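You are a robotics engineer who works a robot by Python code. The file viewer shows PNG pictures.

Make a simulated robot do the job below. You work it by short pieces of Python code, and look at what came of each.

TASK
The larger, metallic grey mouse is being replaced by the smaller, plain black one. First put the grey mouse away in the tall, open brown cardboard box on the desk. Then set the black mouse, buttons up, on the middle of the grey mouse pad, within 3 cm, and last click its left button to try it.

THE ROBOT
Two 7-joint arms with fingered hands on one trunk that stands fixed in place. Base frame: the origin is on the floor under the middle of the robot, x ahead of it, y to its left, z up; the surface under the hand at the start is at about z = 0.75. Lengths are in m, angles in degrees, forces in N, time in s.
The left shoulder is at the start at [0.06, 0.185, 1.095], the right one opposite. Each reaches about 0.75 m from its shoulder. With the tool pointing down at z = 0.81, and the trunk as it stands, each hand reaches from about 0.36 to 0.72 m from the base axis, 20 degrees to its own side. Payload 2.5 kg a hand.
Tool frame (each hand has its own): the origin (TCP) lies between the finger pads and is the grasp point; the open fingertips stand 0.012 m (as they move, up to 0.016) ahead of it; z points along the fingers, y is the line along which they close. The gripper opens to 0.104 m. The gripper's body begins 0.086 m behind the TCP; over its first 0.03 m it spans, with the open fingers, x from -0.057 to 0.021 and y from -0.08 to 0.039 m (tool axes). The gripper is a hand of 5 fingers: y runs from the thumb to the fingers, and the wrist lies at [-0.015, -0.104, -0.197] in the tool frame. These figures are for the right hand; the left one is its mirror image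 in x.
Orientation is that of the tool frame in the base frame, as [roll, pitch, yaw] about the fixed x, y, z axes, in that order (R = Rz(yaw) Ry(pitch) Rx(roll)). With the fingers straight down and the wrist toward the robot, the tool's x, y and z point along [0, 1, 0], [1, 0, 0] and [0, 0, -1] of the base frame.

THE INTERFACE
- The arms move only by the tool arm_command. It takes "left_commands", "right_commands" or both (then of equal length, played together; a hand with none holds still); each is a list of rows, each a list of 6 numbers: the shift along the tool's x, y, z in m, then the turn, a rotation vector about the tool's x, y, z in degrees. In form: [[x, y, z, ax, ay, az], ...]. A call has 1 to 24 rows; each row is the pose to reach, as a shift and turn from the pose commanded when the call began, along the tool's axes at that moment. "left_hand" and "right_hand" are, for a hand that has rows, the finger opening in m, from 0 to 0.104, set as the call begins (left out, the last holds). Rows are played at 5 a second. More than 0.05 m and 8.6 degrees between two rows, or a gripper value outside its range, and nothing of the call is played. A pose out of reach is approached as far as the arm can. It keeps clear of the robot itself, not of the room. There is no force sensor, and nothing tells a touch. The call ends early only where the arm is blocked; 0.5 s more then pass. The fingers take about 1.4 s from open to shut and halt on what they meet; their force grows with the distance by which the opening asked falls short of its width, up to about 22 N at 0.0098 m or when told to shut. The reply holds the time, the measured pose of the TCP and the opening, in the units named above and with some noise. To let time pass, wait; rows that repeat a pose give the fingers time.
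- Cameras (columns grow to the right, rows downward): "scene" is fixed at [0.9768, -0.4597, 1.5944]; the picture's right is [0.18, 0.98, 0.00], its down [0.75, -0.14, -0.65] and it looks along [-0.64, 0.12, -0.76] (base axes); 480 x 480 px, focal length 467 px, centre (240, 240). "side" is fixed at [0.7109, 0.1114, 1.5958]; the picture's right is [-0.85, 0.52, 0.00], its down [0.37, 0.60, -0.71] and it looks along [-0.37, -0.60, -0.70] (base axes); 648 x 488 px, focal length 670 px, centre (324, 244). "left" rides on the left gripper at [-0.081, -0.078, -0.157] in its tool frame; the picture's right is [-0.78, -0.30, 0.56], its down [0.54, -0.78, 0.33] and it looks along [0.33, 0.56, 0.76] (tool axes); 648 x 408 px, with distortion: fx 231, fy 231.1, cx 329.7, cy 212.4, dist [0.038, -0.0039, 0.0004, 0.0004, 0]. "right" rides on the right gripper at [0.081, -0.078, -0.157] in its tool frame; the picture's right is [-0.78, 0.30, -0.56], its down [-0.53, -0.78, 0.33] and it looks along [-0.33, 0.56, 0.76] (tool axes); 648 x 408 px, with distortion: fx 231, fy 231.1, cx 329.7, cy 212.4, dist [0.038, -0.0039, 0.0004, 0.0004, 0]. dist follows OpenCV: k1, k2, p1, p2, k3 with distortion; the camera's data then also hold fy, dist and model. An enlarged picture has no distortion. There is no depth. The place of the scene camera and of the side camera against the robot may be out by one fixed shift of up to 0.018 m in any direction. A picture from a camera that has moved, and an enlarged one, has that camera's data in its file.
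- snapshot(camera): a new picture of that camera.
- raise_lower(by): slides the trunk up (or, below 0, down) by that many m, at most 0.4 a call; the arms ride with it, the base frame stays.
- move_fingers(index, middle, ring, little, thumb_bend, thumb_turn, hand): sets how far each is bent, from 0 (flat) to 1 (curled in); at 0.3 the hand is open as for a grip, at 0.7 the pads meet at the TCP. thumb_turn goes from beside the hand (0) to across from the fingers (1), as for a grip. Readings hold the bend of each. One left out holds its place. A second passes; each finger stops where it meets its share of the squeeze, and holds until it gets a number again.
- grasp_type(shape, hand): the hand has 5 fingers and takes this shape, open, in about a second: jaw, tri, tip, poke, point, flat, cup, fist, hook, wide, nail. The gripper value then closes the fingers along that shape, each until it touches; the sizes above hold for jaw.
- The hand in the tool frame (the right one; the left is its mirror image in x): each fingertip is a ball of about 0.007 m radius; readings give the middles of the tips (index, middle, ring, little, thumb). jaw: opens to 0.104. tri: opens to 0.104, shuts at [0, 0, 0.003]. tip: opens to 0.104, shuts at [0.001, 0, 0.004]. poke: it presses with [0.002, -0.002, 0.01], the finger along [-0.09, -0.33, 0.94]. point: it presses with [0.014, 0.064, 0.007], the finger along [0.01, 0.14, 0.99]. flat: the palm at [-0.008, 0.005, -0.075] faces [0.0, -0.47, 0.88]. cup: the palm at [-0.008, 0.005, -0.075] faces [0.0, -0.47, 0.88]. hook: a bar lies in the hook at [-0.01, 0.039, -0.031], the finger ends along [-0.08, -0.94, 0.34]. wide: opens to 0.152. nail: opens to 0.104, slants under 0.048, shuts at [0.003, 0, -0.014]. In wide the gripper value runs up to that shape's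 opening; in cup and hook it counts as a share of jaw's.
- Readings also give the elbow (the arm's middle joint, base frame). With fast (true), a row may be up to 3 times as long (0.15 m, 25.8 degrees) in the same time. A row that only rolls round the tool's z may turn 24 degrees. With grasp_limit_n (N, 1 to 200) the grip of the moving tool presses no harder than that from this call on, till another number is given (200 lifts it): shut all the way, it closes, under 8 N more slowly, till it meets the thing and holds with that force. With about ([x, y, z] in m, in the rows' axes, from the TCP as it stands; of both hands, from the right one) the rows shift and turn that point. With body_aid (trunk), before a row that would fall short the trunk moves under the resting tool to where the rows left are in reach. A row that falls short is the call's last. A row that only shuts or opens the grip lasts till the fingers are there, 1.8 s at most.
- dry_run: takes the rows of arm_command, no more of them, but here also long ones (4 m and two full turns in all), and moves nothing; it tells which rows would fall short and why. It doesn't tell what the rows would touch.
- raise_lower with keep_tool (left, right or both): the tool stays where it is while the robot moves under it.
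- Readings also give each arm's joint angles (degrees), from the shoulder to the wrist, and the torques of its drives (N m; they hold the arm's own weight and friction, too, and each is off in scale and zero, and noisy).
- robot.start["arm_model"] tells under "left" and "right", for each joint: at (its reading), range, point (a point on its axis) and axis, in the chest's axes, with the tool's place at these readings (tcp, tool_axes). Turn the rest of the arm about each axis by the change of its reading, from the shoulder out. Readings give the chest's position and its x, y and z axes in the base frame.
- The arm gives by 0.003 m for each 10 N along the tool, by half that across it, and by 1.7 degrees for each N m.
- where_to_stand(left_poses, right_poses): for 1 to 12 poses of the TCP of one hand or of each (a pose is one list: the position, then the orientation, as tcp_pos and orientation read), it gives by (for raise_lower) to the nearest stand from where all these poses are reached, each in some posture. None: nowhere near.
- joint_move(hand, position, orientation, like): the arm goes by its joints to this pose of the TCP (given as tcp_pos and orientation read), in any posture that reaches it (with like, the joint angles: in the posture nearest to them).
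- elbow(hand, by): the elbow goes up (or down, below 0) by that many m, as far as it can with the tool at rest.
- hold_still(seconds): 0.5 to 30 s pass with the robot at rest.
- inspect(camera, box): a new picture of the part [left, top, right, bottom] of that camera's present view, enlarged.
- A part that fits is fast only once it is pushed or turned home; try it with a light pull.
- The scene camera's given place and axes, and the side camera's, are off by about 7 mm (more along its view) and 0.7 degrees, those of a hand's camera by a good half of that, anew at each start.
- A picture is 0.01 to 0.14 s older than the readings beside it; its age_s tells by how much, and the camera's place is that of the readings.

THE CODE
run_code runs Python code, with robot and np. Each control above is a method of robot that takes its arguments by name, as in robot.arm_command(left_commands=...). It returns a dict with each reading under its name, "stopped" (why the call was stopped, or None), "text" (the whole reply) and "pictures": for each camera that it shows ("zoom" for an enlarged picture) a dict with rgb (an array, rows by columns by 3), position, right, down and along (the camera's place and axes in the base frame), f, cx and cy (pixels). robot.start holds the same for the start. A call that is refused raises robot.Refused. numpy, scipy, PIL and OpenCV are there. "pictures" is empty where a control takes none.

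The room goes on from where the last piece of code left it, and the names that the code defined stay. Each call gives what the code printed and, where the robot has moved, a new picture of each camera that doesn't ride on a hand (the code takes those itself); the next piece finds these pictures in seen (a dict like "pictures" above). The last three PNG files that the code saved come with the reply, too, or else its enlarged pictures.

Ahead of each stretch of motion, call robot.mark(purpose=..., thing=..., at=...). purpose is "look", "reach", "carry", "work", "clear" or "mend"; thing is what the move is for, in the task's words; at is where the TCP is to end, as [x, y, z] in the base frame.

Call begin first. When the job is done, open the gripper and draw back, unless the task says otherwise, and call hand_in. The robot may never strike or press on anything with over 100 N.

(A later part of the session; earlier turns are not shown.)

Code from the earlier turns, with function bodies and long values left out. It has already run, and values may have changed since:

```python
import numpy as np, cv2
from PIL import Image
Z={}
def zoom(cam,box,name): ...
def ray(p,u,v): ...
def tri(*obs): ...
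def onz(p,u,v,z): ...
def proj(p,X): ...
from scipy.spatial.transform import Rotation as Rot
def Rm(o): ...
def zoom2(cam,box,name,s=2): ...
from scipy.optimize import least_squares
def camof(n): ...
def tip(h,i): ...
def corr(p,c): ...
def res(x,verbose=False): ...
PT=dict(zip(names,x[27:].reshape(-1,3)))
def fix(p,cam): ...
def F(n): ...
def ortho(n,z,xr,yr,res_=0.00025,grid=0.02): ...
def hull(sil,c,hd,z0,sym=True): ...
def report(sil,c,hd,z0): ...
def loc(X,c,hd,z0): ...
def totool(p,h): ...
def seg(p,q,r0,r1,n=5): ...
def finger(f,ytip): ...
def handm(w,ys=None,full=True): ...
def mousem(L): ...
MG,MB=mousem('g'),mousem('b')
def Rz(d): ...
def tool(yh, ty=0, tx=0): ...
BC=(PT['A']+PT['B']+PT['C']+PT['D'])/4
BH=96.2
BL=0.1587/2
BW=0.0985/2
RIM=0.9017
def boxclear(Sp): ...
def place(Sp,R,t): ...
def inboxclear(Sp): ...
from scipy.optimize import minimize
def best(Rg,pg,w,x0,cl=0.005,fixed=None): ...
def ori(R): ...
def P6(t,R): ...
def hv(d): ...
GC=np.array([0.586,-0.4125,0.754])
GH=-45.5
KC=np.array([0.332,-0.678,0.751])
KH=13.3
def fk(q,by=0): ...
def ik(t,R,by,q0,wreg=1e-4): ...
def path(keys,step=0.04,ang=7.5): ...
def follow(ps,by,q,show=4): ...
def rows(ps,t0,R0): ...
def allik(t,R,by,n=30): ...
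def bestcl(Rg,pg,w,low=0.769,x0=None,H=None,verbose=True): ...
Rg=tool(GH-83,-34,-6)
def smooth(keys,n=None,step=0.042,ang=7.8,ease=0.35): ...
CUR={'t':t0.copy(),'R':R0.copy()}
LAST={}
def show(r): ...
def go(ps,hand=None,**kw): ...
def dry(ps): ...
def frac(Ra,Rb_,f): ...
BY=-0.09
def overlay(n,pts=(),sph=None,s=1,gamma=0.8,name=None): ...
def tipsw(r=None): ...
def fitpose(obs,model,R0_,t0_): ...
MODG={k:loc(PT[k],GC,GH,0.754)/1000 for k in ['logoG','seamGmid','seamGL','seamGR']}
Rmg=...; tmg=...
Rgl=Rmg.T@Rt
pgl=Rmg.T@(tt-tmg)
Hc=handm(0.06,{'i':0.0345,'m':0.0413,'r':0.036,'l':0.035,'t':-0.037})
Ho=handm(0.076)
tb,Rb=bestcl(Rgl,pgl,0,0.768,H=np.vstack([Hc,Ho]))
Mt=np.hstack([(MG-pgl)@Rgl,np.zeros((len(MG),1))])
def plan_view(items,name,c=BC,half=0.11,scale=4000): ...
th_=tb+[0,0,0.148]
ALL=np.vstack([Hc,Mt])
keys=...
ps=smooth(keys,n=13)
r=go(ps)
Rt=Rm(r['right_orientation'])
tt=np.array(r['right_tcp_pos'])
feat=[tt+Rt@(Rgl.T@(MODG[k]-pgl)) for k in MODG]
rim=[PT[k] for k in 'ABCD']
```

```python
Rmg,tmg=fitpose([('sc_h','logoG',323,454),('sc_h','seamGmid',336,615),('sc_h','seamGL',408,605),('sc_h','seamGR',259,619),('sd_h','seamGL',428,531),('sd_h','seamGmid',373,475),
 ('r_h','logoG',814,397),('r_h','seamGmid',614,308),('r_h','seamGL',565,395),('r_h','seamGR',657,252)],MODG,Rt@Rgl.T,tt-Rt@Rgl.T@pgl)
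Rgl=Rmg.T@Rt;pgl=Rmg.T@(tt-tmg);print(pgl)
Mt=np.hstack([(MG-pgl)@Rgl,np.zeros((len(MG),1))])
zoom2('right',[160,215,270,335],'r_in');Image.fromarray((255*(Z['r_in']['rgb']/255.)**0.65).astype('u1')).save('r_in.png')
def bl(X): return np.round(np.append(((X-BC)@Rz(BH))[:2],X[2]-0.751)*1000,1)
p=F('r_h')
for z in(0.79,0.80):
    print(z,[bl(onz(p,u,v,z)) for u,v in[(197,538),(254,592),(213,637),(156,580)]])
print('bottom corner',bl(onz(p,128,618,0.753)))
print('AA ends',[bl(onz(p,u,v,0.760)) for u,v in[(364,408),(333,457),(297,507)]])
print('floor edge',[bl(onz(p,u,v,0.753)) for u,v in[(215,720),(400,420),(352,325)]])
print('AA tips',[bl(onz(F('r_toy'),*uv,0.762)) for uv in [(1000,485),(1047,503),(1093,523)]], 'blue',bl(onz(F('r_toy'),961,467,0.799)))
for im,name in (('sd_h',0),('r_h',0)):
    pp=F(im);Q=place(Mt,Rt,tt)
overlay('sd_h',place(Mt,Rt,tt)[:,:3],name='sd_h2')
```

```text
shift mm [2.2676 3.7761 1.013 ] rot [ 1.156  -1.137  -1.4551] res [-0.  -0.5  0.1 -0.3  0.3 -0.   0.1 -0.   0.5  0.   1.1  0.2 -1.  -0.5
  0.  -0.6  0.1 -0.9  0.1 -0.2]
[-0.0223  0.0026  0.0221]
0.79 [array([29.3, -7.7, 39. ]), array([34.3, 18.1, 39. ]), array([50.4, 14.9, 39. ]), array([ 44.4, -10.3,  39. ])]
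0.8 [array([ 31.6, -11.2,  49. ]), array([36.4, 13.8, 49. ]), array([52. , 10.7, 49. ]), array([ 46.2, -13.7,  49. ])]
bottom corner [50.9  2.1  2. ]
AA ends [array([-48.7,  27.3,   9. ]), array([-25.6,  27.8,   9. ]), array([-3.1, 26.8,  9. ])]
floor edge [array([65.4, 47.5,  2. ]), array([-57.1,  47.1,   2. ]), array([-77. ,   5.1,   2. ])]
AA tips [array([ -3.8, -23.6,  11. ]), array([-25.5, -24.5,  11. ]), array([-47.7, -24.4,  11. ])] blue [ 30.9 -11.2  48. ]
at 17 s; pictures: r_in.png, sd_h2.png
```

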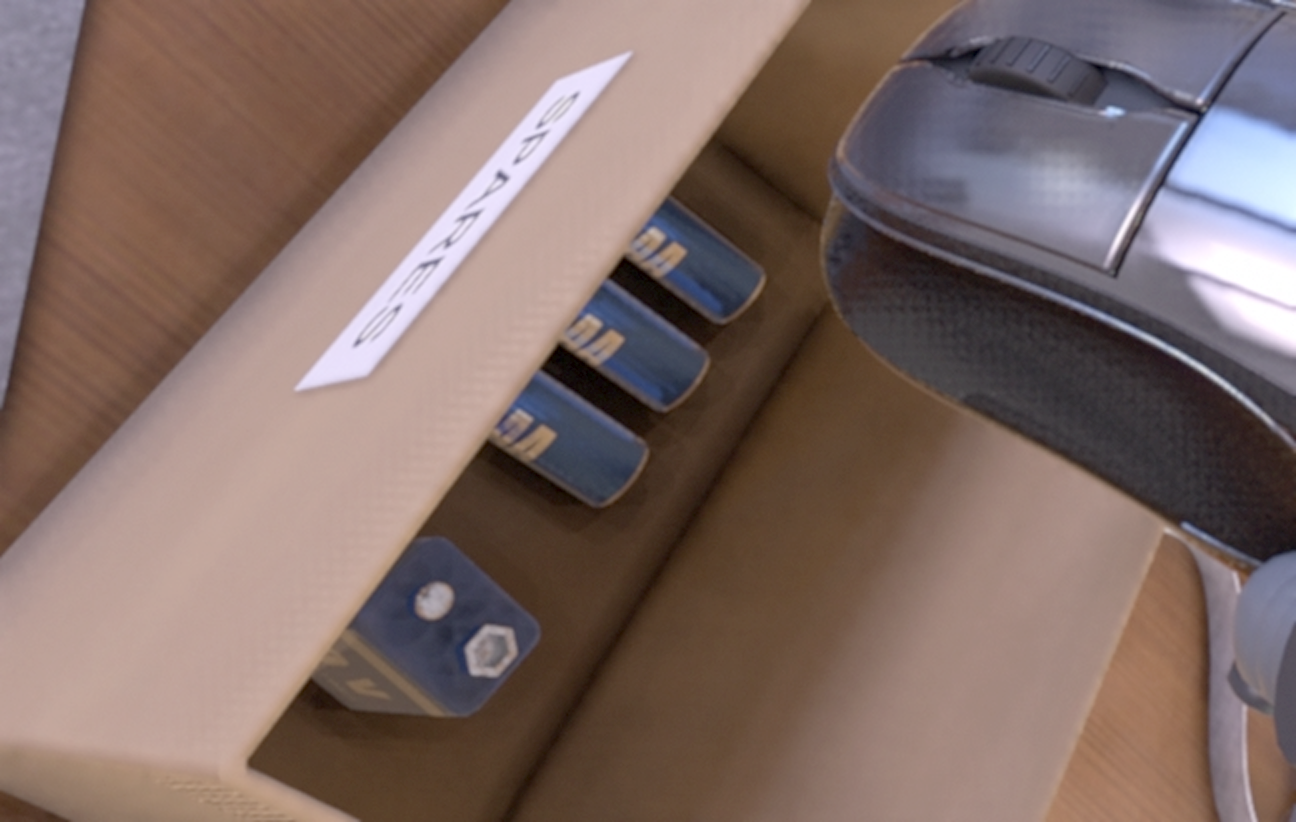

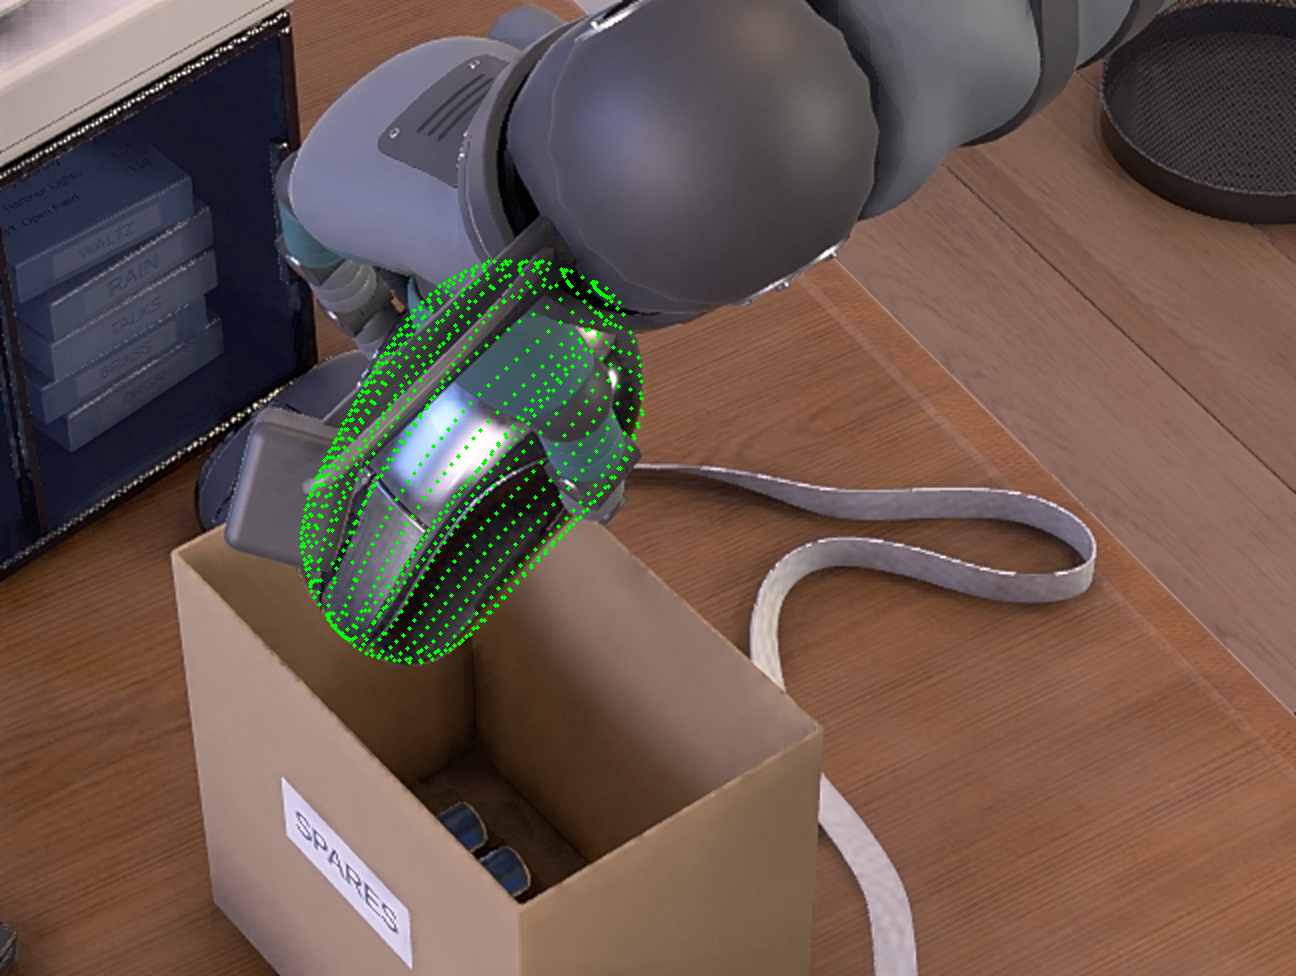

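```python
Hc=handm(0.06,{'i':0.0345,'m':0.0395,'r':0.036,'l':0.035,'t':-0.038});Ho=handm(0.074)
def bcoord(P): return np.hstack([((P[:,:3]-BC)@Rz(BH))[:,:2],P[:,2:3]-0.751])
def d9v(P):
    q=bcoord(P)-[0.0415,0,0.0255];e=np.abs(q)-[0.0105,0.014,0.0255];return np.linalg.norm(np.maximum(e,0),axis=1)+np.minimum(e.max(1),0)-P[:,3]
def dAA(P):
    q=bcoord(P);out=[]
    for u in(-0.048,-0.0256,-0.0035):
        a=np.hypot(q[:,0]-u,q[:,2]-0.0095)-0.00725;b=np.abs(q[:,1]-0.001)-0.0255
        out.append(np.hypot(np.maximum(a,0),np.maximum(b,0))+np.minimum(np.maximum(a,b),0))
    return np.min(out,0)
bot=np.array([[a,b,0] for a in np.arange(0,0.052,0.002) for b in np.arange(-0.026,0.0261,0.002) if abs(b)<0.9*np.interp(a/0.94,[0,.025,.035,.045,.052,.055],[.032,.03,.029,.025,.015,.005])])
Mt=np.hstack([(np.vstack([MG,bot])-pgl)@Rgl,np.zeros((len(MG)+len(bot),1))])
Sp=np.vstack([Hc,Ho,Mt])
def opt(low,u9=0.010,rollmax=3):
    def pose(x):
        R=tool(x[2]*100,x[3]*100,x[4]*100);z=low-(Mt[:,:3]@R.T)[:,2].min()
        return R,np.array([BC[0]+x[0]*.1,BC[1]+x[1]*.1,z])
    def con(x):
        R,t=pose(x);l=R@(Rgl.T@[0,1,0])
        return np.concatenate([(inboxclear(place(Sp,R,t))-x[5]*.01)*100,(d9v(place(Mt,R,t))-u9)*100,[np.radians(rollmax)-l[2],np.radians(rollmax)+l[2]]])
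    s=minimize(lambda x:-x[5],np.array([0,-0.05,-.82,.18,0,0]),constraints={'type':'ineq','fun':con},method='SLSQP',bounds=[(-.4,.4),(-.5,.5),(-1.2,-.4),(-.1,.6),(-.3,.4),(-3,3)])
    R,t=pose(s.x);f=R@(Rgl.T@[1,0,0]);l=R@(Rgl.T@[0,1,0]);M=place(Mt,R,t)
    print(low,s.success,t,np.round(s.x[2:5]*100,1),'pitch %.0f head %.0f roll %.0f'%(np.degrees(np.arcsin(-f[2])),np.degrees(np.arctan2(f[1],f[0])),np.degrees(np.arcsin(l[2]))),'wall %.1f 9V %.1f AA %.1f'%(s.x[5]*10,d9v(M).min()*1e3,dAA(M).min()*1e3))
    return t,R
for low in(0.760,0.764,0.768): opt(low,0.012,1)
tb,Rb=opt(0.764,0.012,1)
B9=np.array([np.append(BC*[1,1,0]+Rz(BH)@[u,v,0]+[0,0,0.751+h],0) for u in(.031,.052) for v in(-.014,.014) for h in np.arange(0,.051,.003)])
AA=np.array([np.append(BC*[1,1,0]+Rz(BH)@[u,v,0]+[0,0,0.7605],0.00725) for u in(-.048,-.0256,-.0035) for v in np.linspace(-.018,.02,6)])
plan_view([(place(Hc,Rb,tb),(0,0,255)),(place(Ho,Rb,tb),(0,180,180)),(place(Mt,Rb,tb),(255,0,0)),(B9,(0,0,0)),(AA,(0,0,0))],'plan.png')
for nm,H in(('closed',Hc),('open',Ho),('mouse',Mt)):
    P=place(H,Rb,tb);d=inboxclear(P);i=np.argsort(d)[:3];print(nm,d[i]*1000,bcoord(P[i])*1000)
```

```text
0.76 True [ 0.3837 -0.4749  0.8314] [-71.1  19.   -0.7] pitch 51 head 9 roll -1 wall 1.5 9V 12.0 AA -4.6
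0.764 True [ 0.3898 -0.4723  0.8343] [-84.4  17.   -1. ] pitch 49 head -4 roll -1 wall 1.9 9V 12.0 AA 1.0
0.768 True [ 0.3899 -0.4712  0.839 ] [-84.1  18.2  -0.8] pitch 50 head -4 roll -1 wall 2.9 9V 12.0 AA 3.1
0.764 True [ 0.3898 -0.4723  0.8343] [-84.4  17.   -1. ] pitch 49 head -4 roll -1 wall 1.9 9V 12.0 AA 1.0
closed [1.8537 1.8665 3.0946] [[-42.077   38.1963 111.6417]
 [ 23.3387 -32.6513 162.2522]
 [-41.6027  36.9554 118.3366]]
open [1.8537 1.8537 1.8537] [[ 24.0135 -32.6587 162.2408]
 [-65.9963   1.0041 123.7601]
 [-65.9963   1.0041 123.7601]]
mouse [1.8537 1.9272 1.9607] [[-12.4237 -45.3963  24.7934]
 [-10.322  -45.3228  28.309 ]
 [ -9.991  -45.2893  24.306 ]]
at 17 s; pictures: plan.png
```

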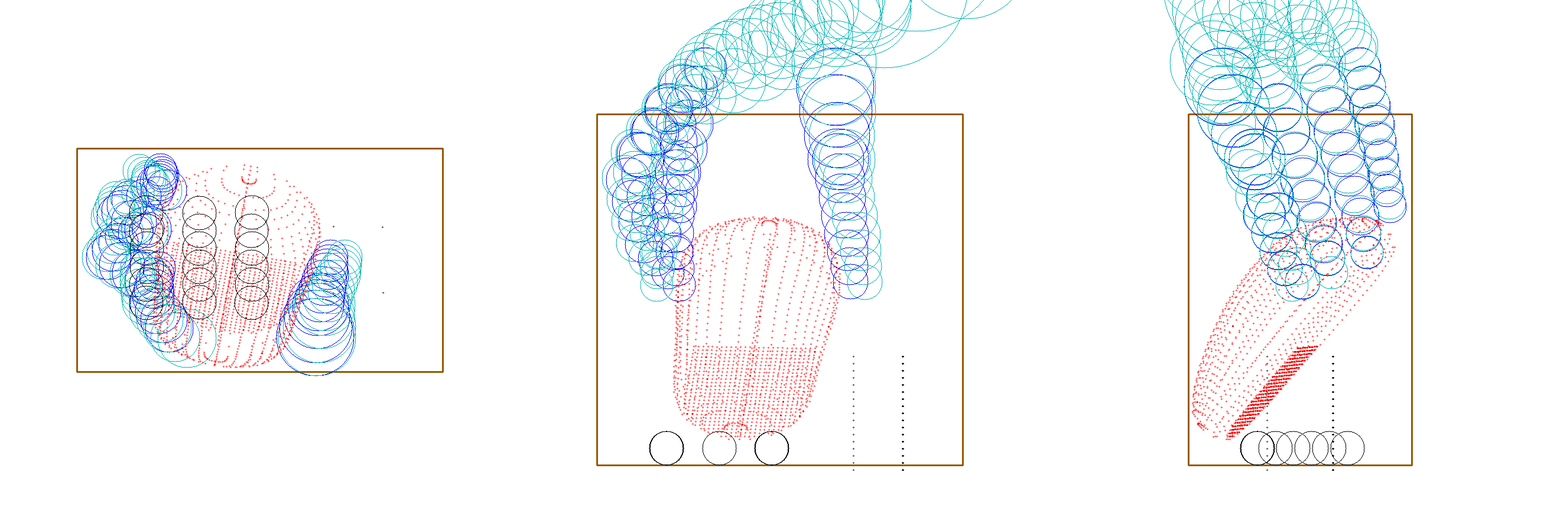

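```python
def trim(H):
    H=H.copy();m=(H[:,2]>-0.11)&(H[:,0]+H[:,3]>0.0245);H[m,3]=0.0245-H[m,0];return H
Hc,Ho=trim(Hc),trim(Ho);Sp=np.vstack([Hc,Ho,Mt])
for low in(0.766,0.768,0.771):
    for u9,rm in((0.010,2),(0.009,5)): opt(low,u9,rm)
tb,Rb=opt(0.768,0.009,4)
for nm,H in(('closed',Hc),('open',Ho),('mouse',Mt)):
    P=place(H,Rb,tb);d=inboxclear(P);i=np.argsort(d)[:3];print(nm,d[i]*1000,bcoord(P[i])*1000)
plan_view([(place(Hc,Rb,tb),(0,0,255)),(place(Ho,Rb,tb),(0,180,180)),(place(Mt,Rb,tb),(255,0,0)),(B9,(0,0,0)),(AA,(0,0,0))],'plan.png')
```

```text
0.766 True [ 0.3868 -0.4712  0.8364] [-75.9  17.4  -1.9] pitch 49 head 3 roll -2 wall 4.6 9V 10.6 AA 1.7
0.766 True [ 0.3867 -0.4697  0.8364] [-76.   18.   -4.9] pitch 49 head -1 roll -5 wall 4.7 9V 10.4 AA 1.4
0.768 True [ 0.3871 -0.4707  0.8388] [-76.2  18.1  -1.8] pitch 50 head 2 roll -2 wall 5.0 9V 10.5 AA 2.6
0.768 True [ 0.3871 -0.4696  0.8388] [-76.3  18.7  -4.8] pitch 50 head -1 roll -5 wall 5.1 9V 11.0 AA 2.4
0.771 True [ 0.3872 -0.4704  0.842 ] [-76.5  18.5  -1.7] pitch 50 head 2 roll -2 wall 5.3 9V 10.6 AA 4.8
0.771 True [ 0.3872 -0.4696  0.8419] [-76.5  19.   -4.7] pitch 50 head -1 roll -5 wall 5.4 9V 11.6 AA 5.0
0.768 True [ 0.387  -0.4696  0.8388] [-76.3  18.5  -3.8] pitch 50 head 0 roll -4 wall 5.1 9V 10.5 AA 2.5
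closed [5.1112 5.1112 5.3929] [[-42.4588  34.9388 118.8052]
 [-18.9184 -35.0948 163.4438]
 [-27.5314 -31.6457 151.7988]]
open [5.1112 5.2863 5.988 ] [[-18.9184 -35.0948 163.4438]
 [-28.3622 -31.759  151.8862]
 [-24.0714 -35.1312 161.8798]]
mouse [5.1112 5.1112 5.1147] [[-12.849  -42.1388  29.2075]
 [ -8.464   42.1388  99.9519]
 [ -8.8521 -42.1353  28.8392]]
at 17 s; pictures: plan.png
```

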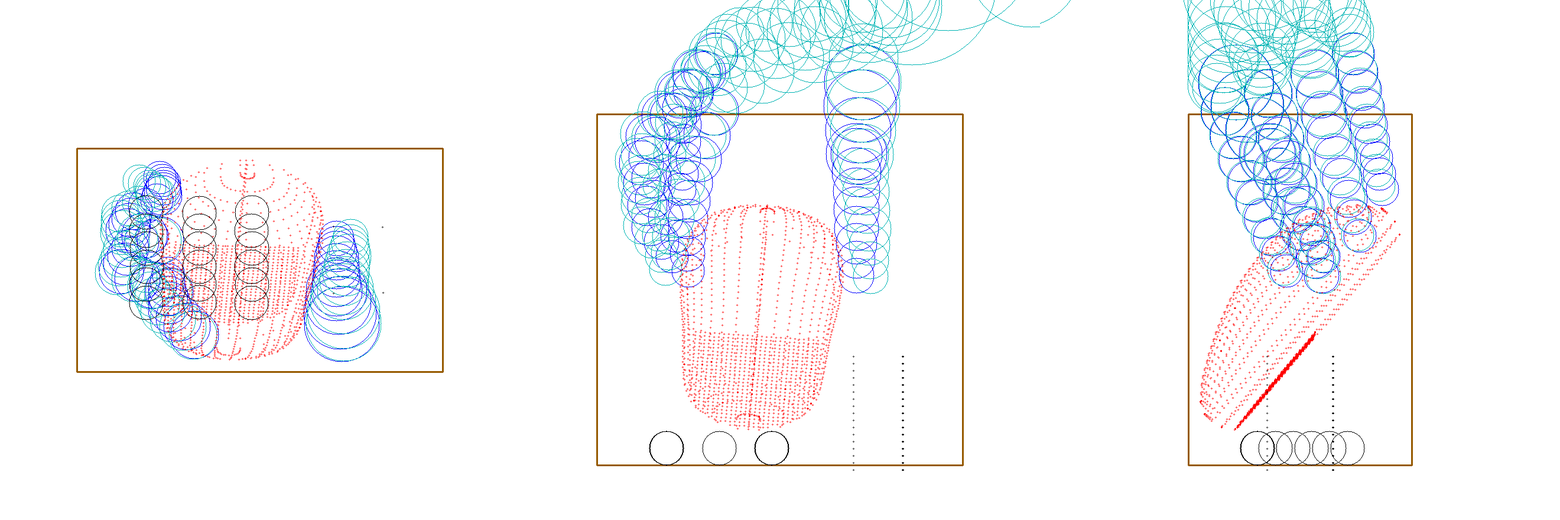

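```python
tb,Rb=opt(0.766,0.010,2)
tbc=tb+[0.001,-0.0002,0.0005]
robot.mark(purpose='carry',thing='grey mouse',at=[float(v) for v in tb])
ps=[((CUR['t']+tbc)/2*[1,1,0]+[0,0,0.981],frac(CUR['R'],Rb,0.5))]+[(tbc*[1,1,0]+[0,0,z],Rb) for z in(0.968,0.952,0.934,0.916,0.899,0.884,0.873,0.868)]
dry(ps+[(tbc,Rb)])
r=go(ps)
Rt=Rm(r['right_orientation']);tt=np.array(r['right_tcp_pos'])
print('clear now',inboxclear(place(np.vstack([Hc,Mt]),Rt,tt)).min())
feat=[tt+Rt@(Rgl.T@(MODG[k]-pgl)) for k in MODG]
zoom2('scene',[120,200,250,330],'sc_h');overlay('sc_h',rim,tipsw())
zoom2('side',[220,200,400,350],'sd_h');overlay('sd_h',rim,tipsw())
zoom2('right',[170,130,470,400],'r_h');overlay('r_h',feat+rim,tipsw(),gamma=0.6)
```

```text
0.766 True [ 0.3868 -0.4712  0.8364] [-75.9  17.4  -1.9] pitch 49 head 3 roll -2 wall 4.6 9V 10.6 AA 1.7
every row is in reach
right fingertips at the last pose, as now bent (base frame): [[0.4, -0.503, 0.833], [0.385, -0.513, 0.838], [0.371, -0.512, 0.846], [0.36, -0.513, 0.862], [0.377, -0.435, 0.833]]
stopped None clock 19.4 tcp [0.388, -0.4712, 0.8677] [178.0, 17.4, 13.6] w 0.0582 q [129.5, 68.1, -129.7, 95.9, 65.6, -106.1, 88.5] elbow [0.1583, -0.4281, 1.0712] chest [0.0034, -0.0014, 1.005]
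 tips [[0.0063, 0.0343, 0.0043], [-0.0108, 0.0394, 0.0043], [-0.0274, 0.0359, 0.0005], [-0.0431, 0.0348, -0.0115], [0.0, -0.038, 0.0032]] bend [0.5, 0.45, 0.49, 0.5, 0.48, 1.0] tq [10.69, -6.28, 5.5, -1.45, -1.15, -0.37, -0.01]
 err mm [ 0.2  0.2 -0.3] deg [0.   0.01 0.12]
clear now 0.003405735571160238
at 19 s; pictures: scene, side, sc_h.png, sd_h.png, r_h.png
```

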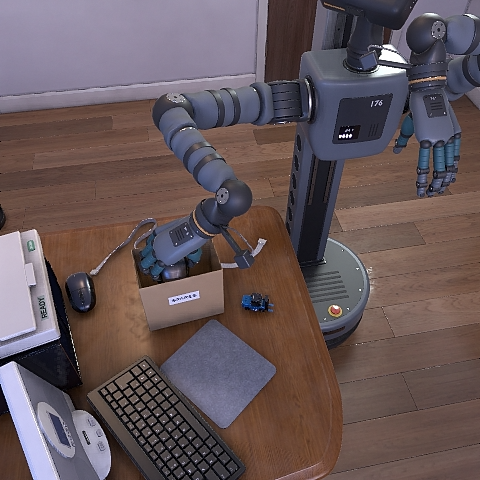

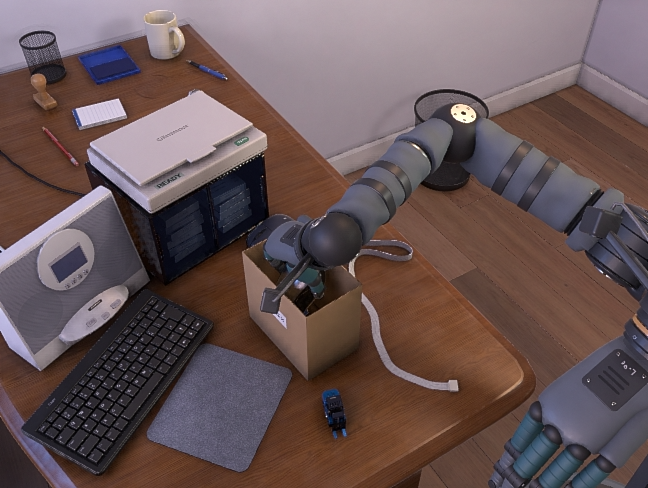

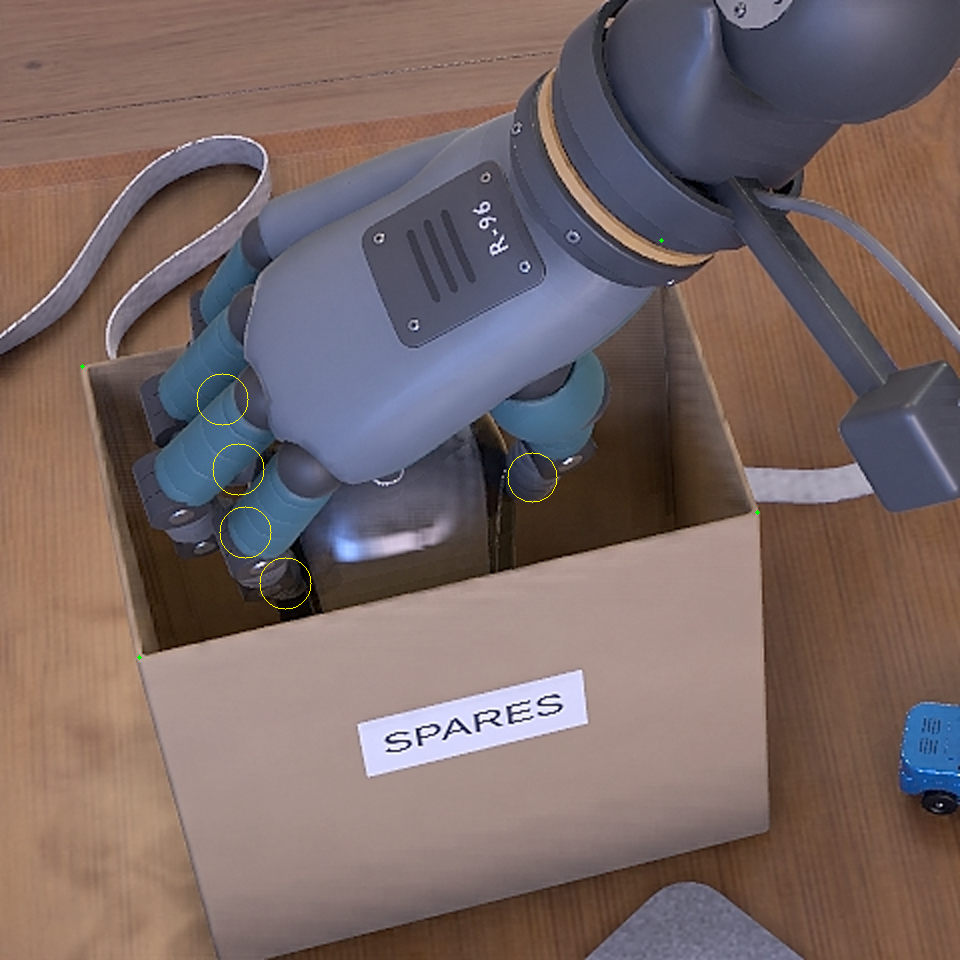

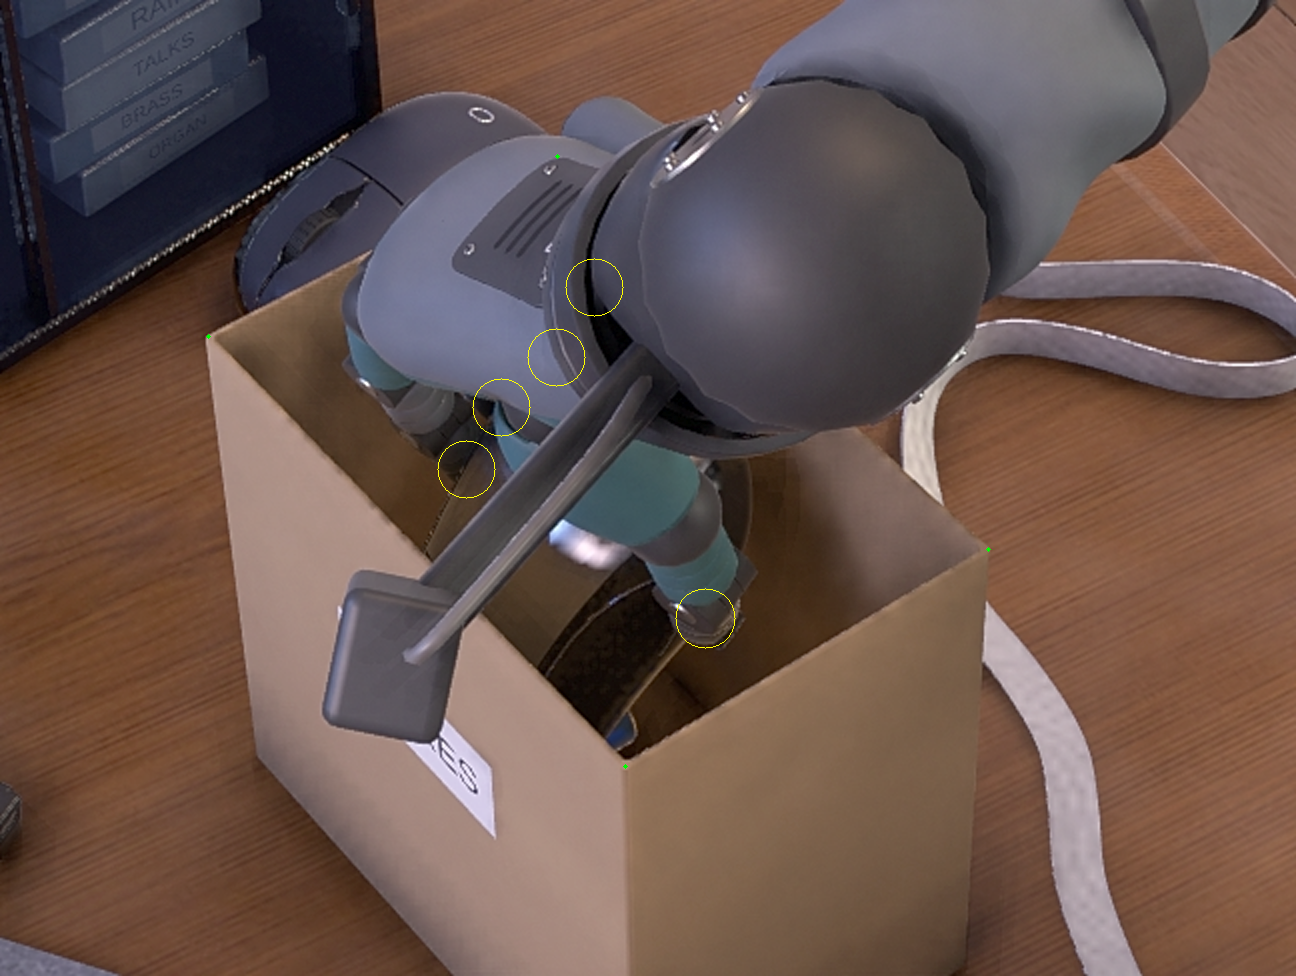

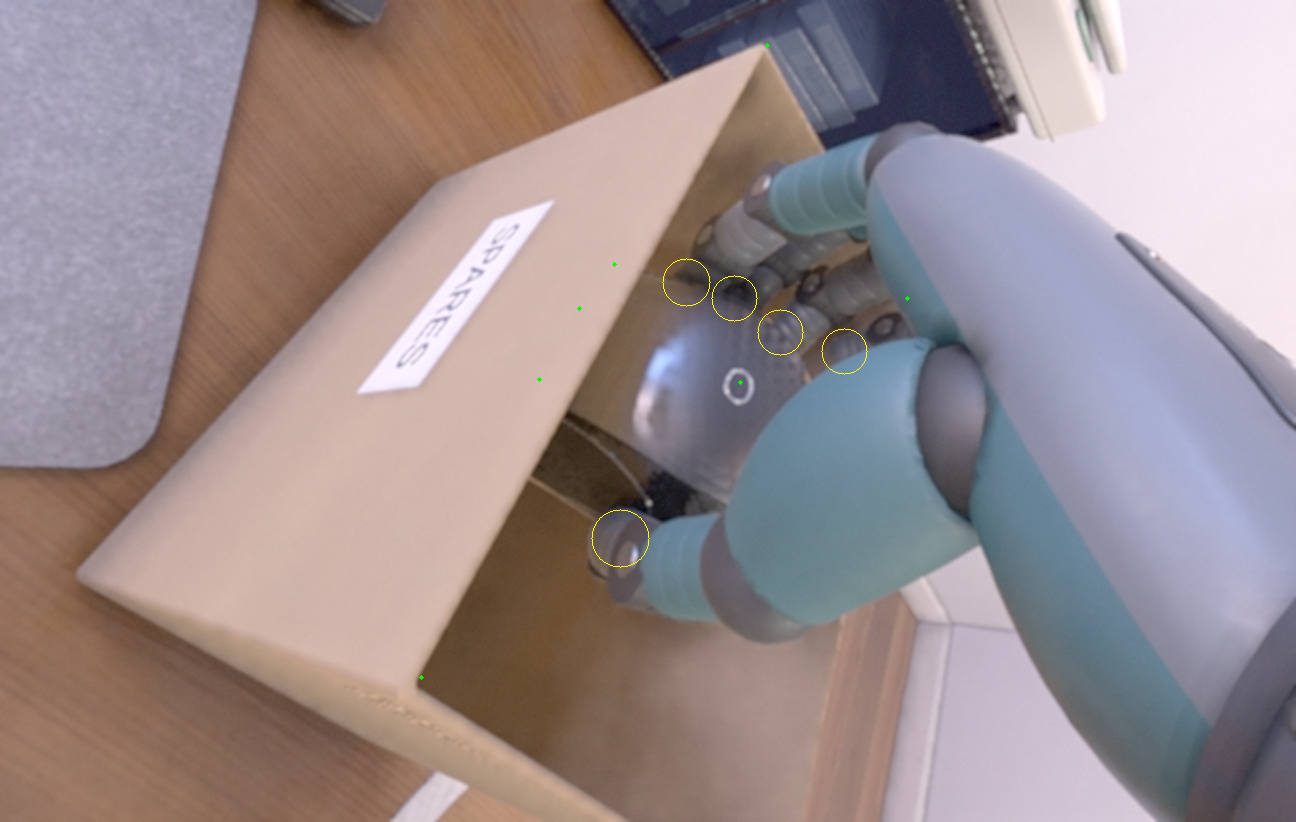

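```python
tbc=tb+[0.0002,0,0]
ps=[(tbc*[1,1,0]+[0,0,z],Rb) for z in(0.860,0.850,0.843,0.8385,0.8362)]
r=go(ps)
zoom2('scene',[120,200,250,330],'sc_h');overlay('sc_h',rim,tipsw())
if r['stopped'] is None and np.linalg.norm(np.array(r['right_tcp_pos'])-CUR['t'])<0.003:
    robot.mark(purpose='clear',thing='grey mouse',at=[float(v) for v in tb+[0,0,0.13]])
    r=go([(CUR['t'],Rb)],hand=0.073)
zoom2('side',[220,200,400,350],'sd_h');overlay('sd_h',rim,tipsw(),gamma=0.6)
zoom2('right',[170,130,470,400],'r_h');overlay('r_h',rim,tipsw(),gamma=0.6)
```

```text
stopped None clock 20.7 tcp [0.3861, -0.4708, 0.8356] [177.9, 17.4, 13.6] w 0.0582 q [122.6, 69.5, -127.1, 97.1, 63.1, -103.7, 91.6] elbow [0.1594, -0.4323, 1.0556] chest [0.0035, -0.0015, 1.0055]
 tips [[0.0063, 0.0343, 0.0043], [-0.0108, 0.0394, 0.0043], [-0.0274, 0.0359, 0.0005], [-0.0431, 0.0348, -0.0115], [0.0, -0.038, 0.0032]] bend [0.5, 0.45, 0.49, 0.5, 0.48, 1.0] tq [11.19, -4.51, 5.41, -1.08, -1.3, -0.39, 0.09]
 err mm [-0.9  0.4 -0.6] deg [-0.09 -0.01  0.15]
stopped None clock 22.1 tcp [0.3875, -0.4695, 0.8364] [177.9, 17.4, 13.6] w 0.0734 q [122.7, 69.5, -127.1, 97.1, 63.2, -103.7, 91.5] elbow [0.1594, -0.4323, 1.0556] chest [0.0033, -0.0013, 1.0055]
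 tips [[0.0059, 0.043, 0.0031], [-0.0109, 0.0442, 0.0038], [-0.0287, 0.0443, -0.0006], [-0.0439, 0.0444, -0.0122], [0.0003, -0.0446, 0.0027]] bend [0.42, 0.42, 0.42, 0.43, 0.42, 0.99] tq [10.5, -5.05, 5.14, -1.17, -1.04, -0.39, 0.02]
 err mm [0.5 1.7 0.2] deg [-0.09 -0.01  0.15]
at 22 s; pictures: scene, side, sc_h.png, sd_h.png, r_h.png
```

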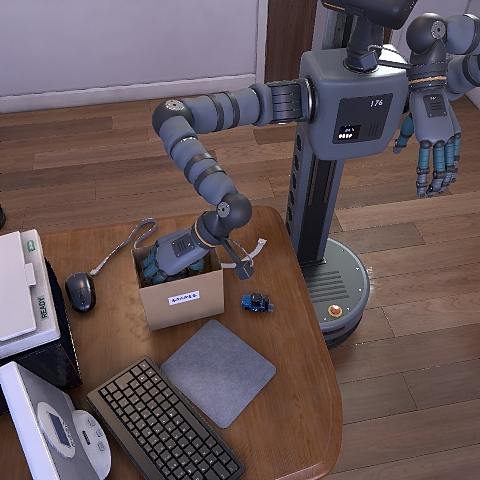

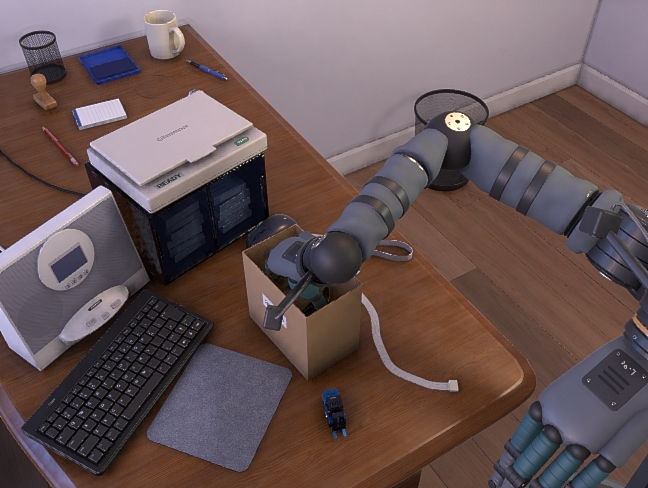

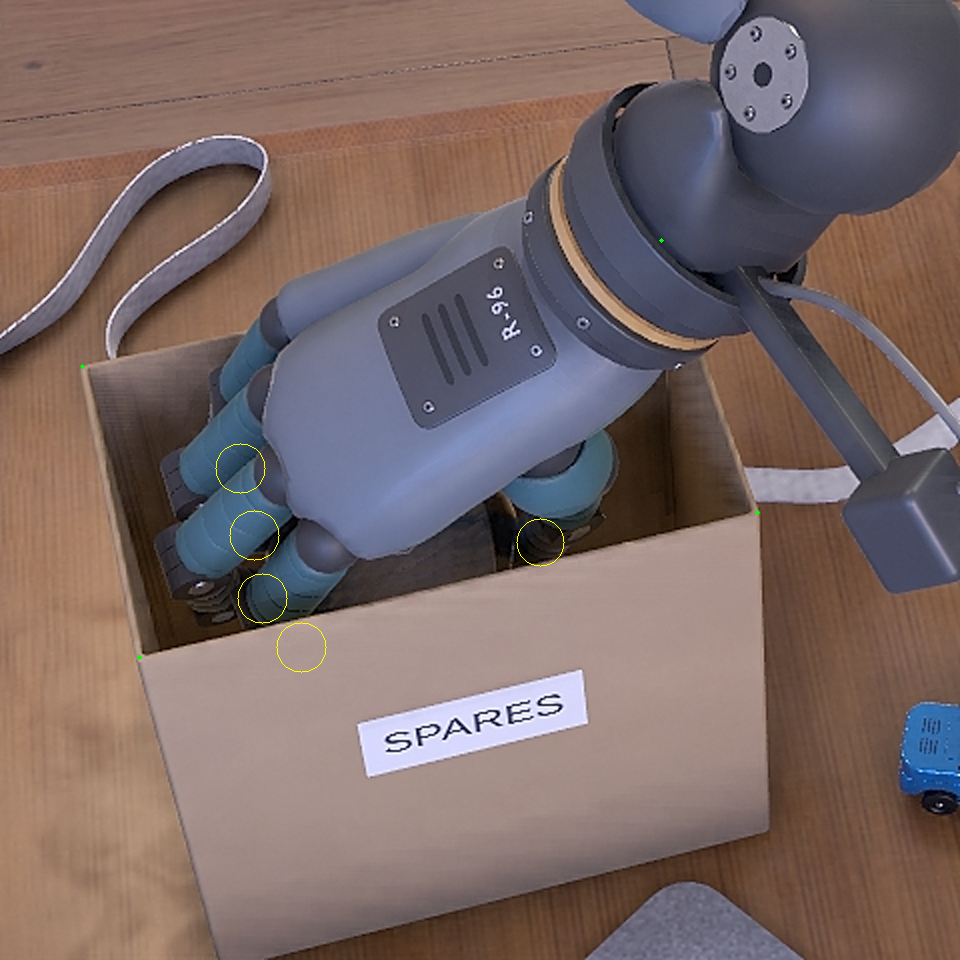

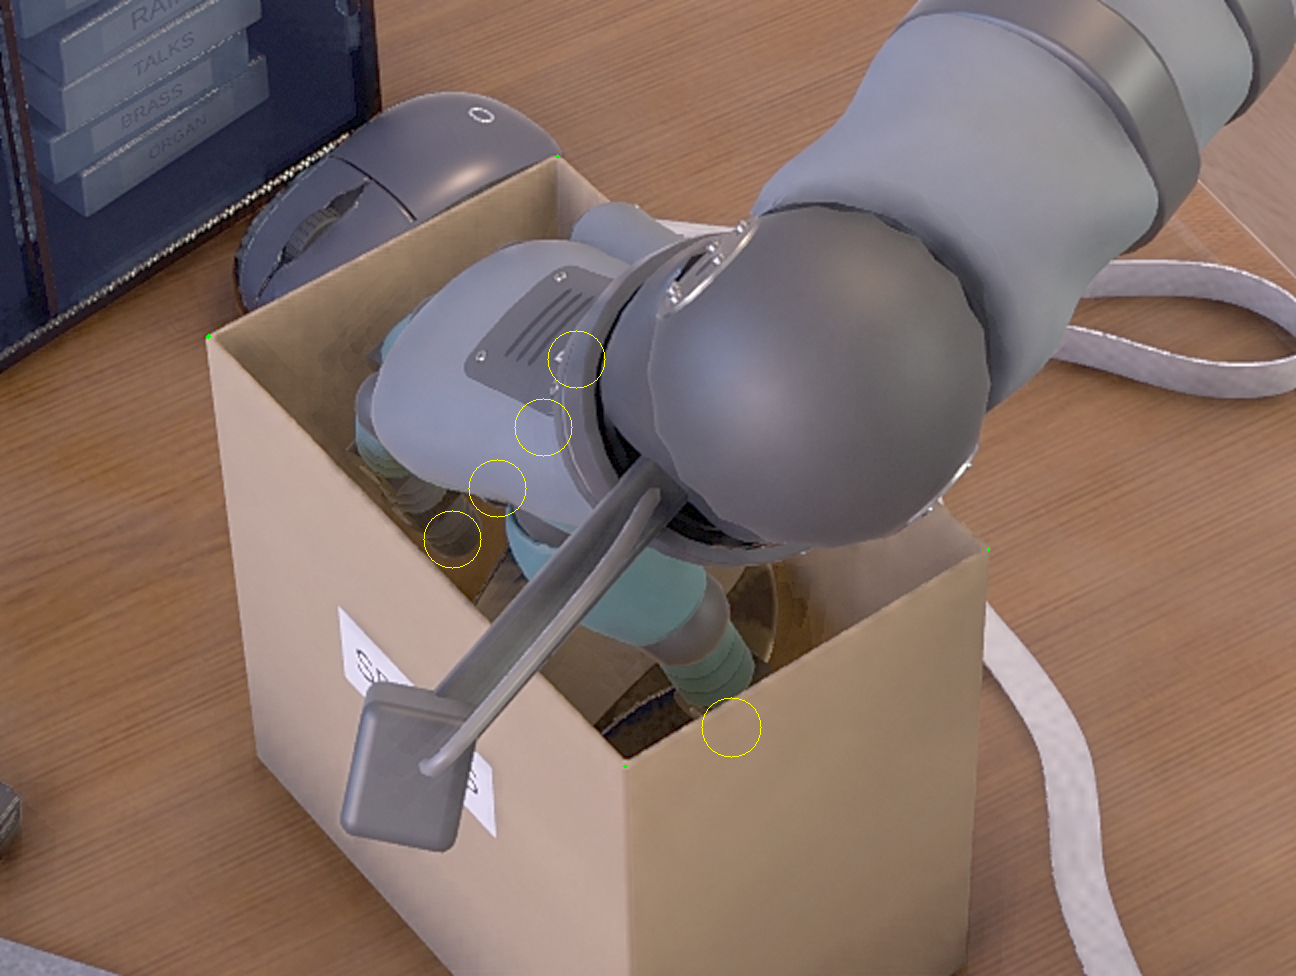

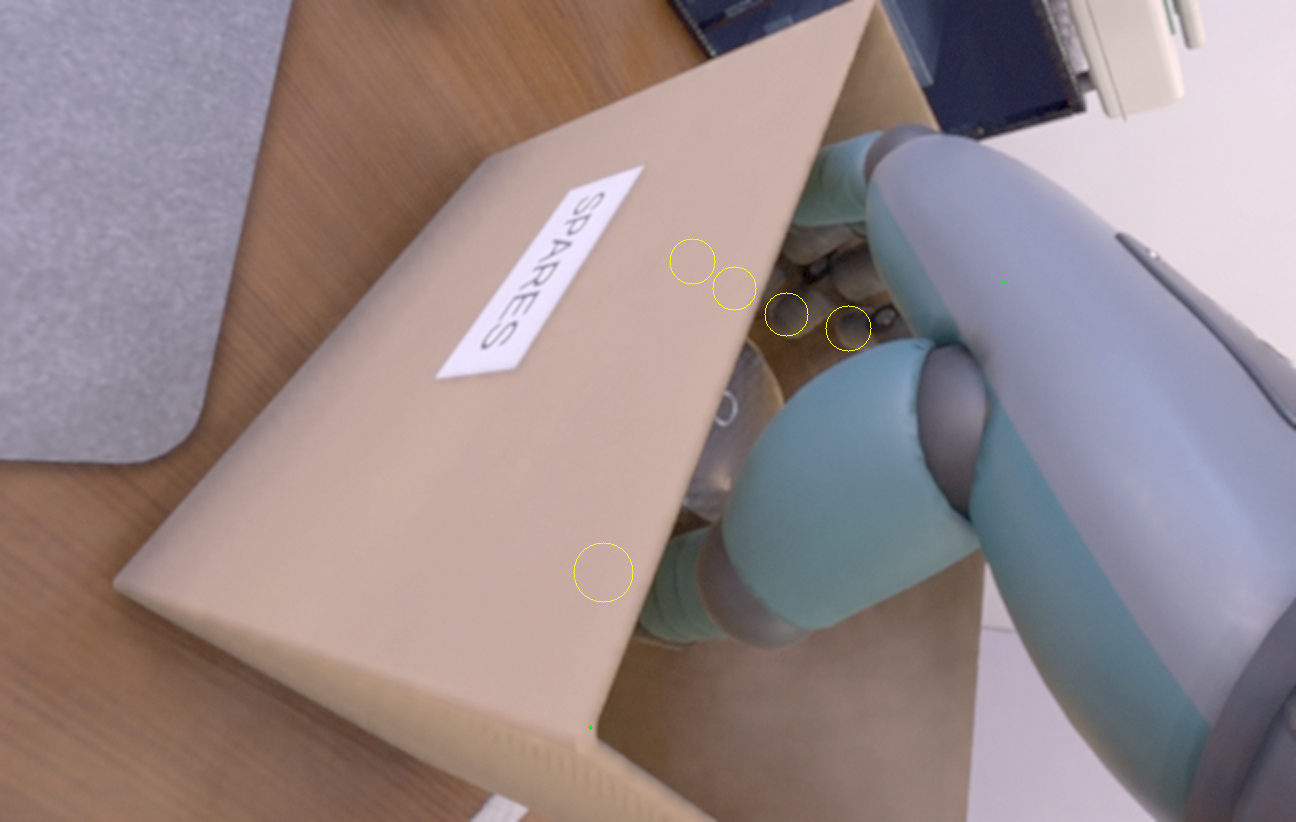

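```python
ps=[(tbc*[1,1,0]+[0,0,z],Rb) for z in(0.843,0.856,0.875,0.898,0.922,0.942,0.952)]
robot.mark(purpose='clear',thing='grey mouse',at=[float(v) for v in ps[-1][0]])
r=go(ps)
zoom2('side',[220,200,400,350],'sd_h');overlay('sd_h',rim,tipsw(),gamma=0.6)
zoom2('right',[160,160,400,370],'r_h');overlay('r_h',rim,tipsw(),gamma=0.6)
zoom2('scene',[40,200,250,340],'sc_h');overlay('sc_h',rim,gamma=0.6)
p=F('sc_blk2');print('plug',[loc(onz(p,u,v,z),KC,KH,0.751) for u,v,z in[(586,195,.756),(660,204,.756),(714,147,.756),(632,141,.756)]])
```

```text
stopped None clock 24.0 tcp [0.3852, -0.4708, 0.9522] [177.9, 17.3, 13.6] w 0.0727 q [136.2, 64.9, -122.6, 89.9, 66.5, -115.9, 78.0] elbow [0.1601, -0.4216, 1.0909] chest [0.003, -0.0031, 1.0043]
 tips [[0.0059, 0.043, 0.0031], [-0.0111, 0.0432, 0.0037], [-0.0287, 0.0443, -0.0006], [-0.0419, 0.0418, -0.0127], [0.0003, -0.0446, 0.0027]] bend [0.42, 0.42, 0.42, 0.45, 0.42, 0.99] tq [10.08, -5.71, 4.92, -1.16, -1.14, -0.17, 0.06]
 err mm [-1.8  0.4  0.2] deg [-0.07 -0.11  0.15]
plug [array([-51.9,  27.7,   5. ]), array([-45.6,  37.7,   5. ]), array([-53.2,  47.7,   5. ]), array([-59.4,  36.4,   5. ])]
at 24 s; pictures: scene, side, sd_h.png, r_h.png, sc_h.png
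```

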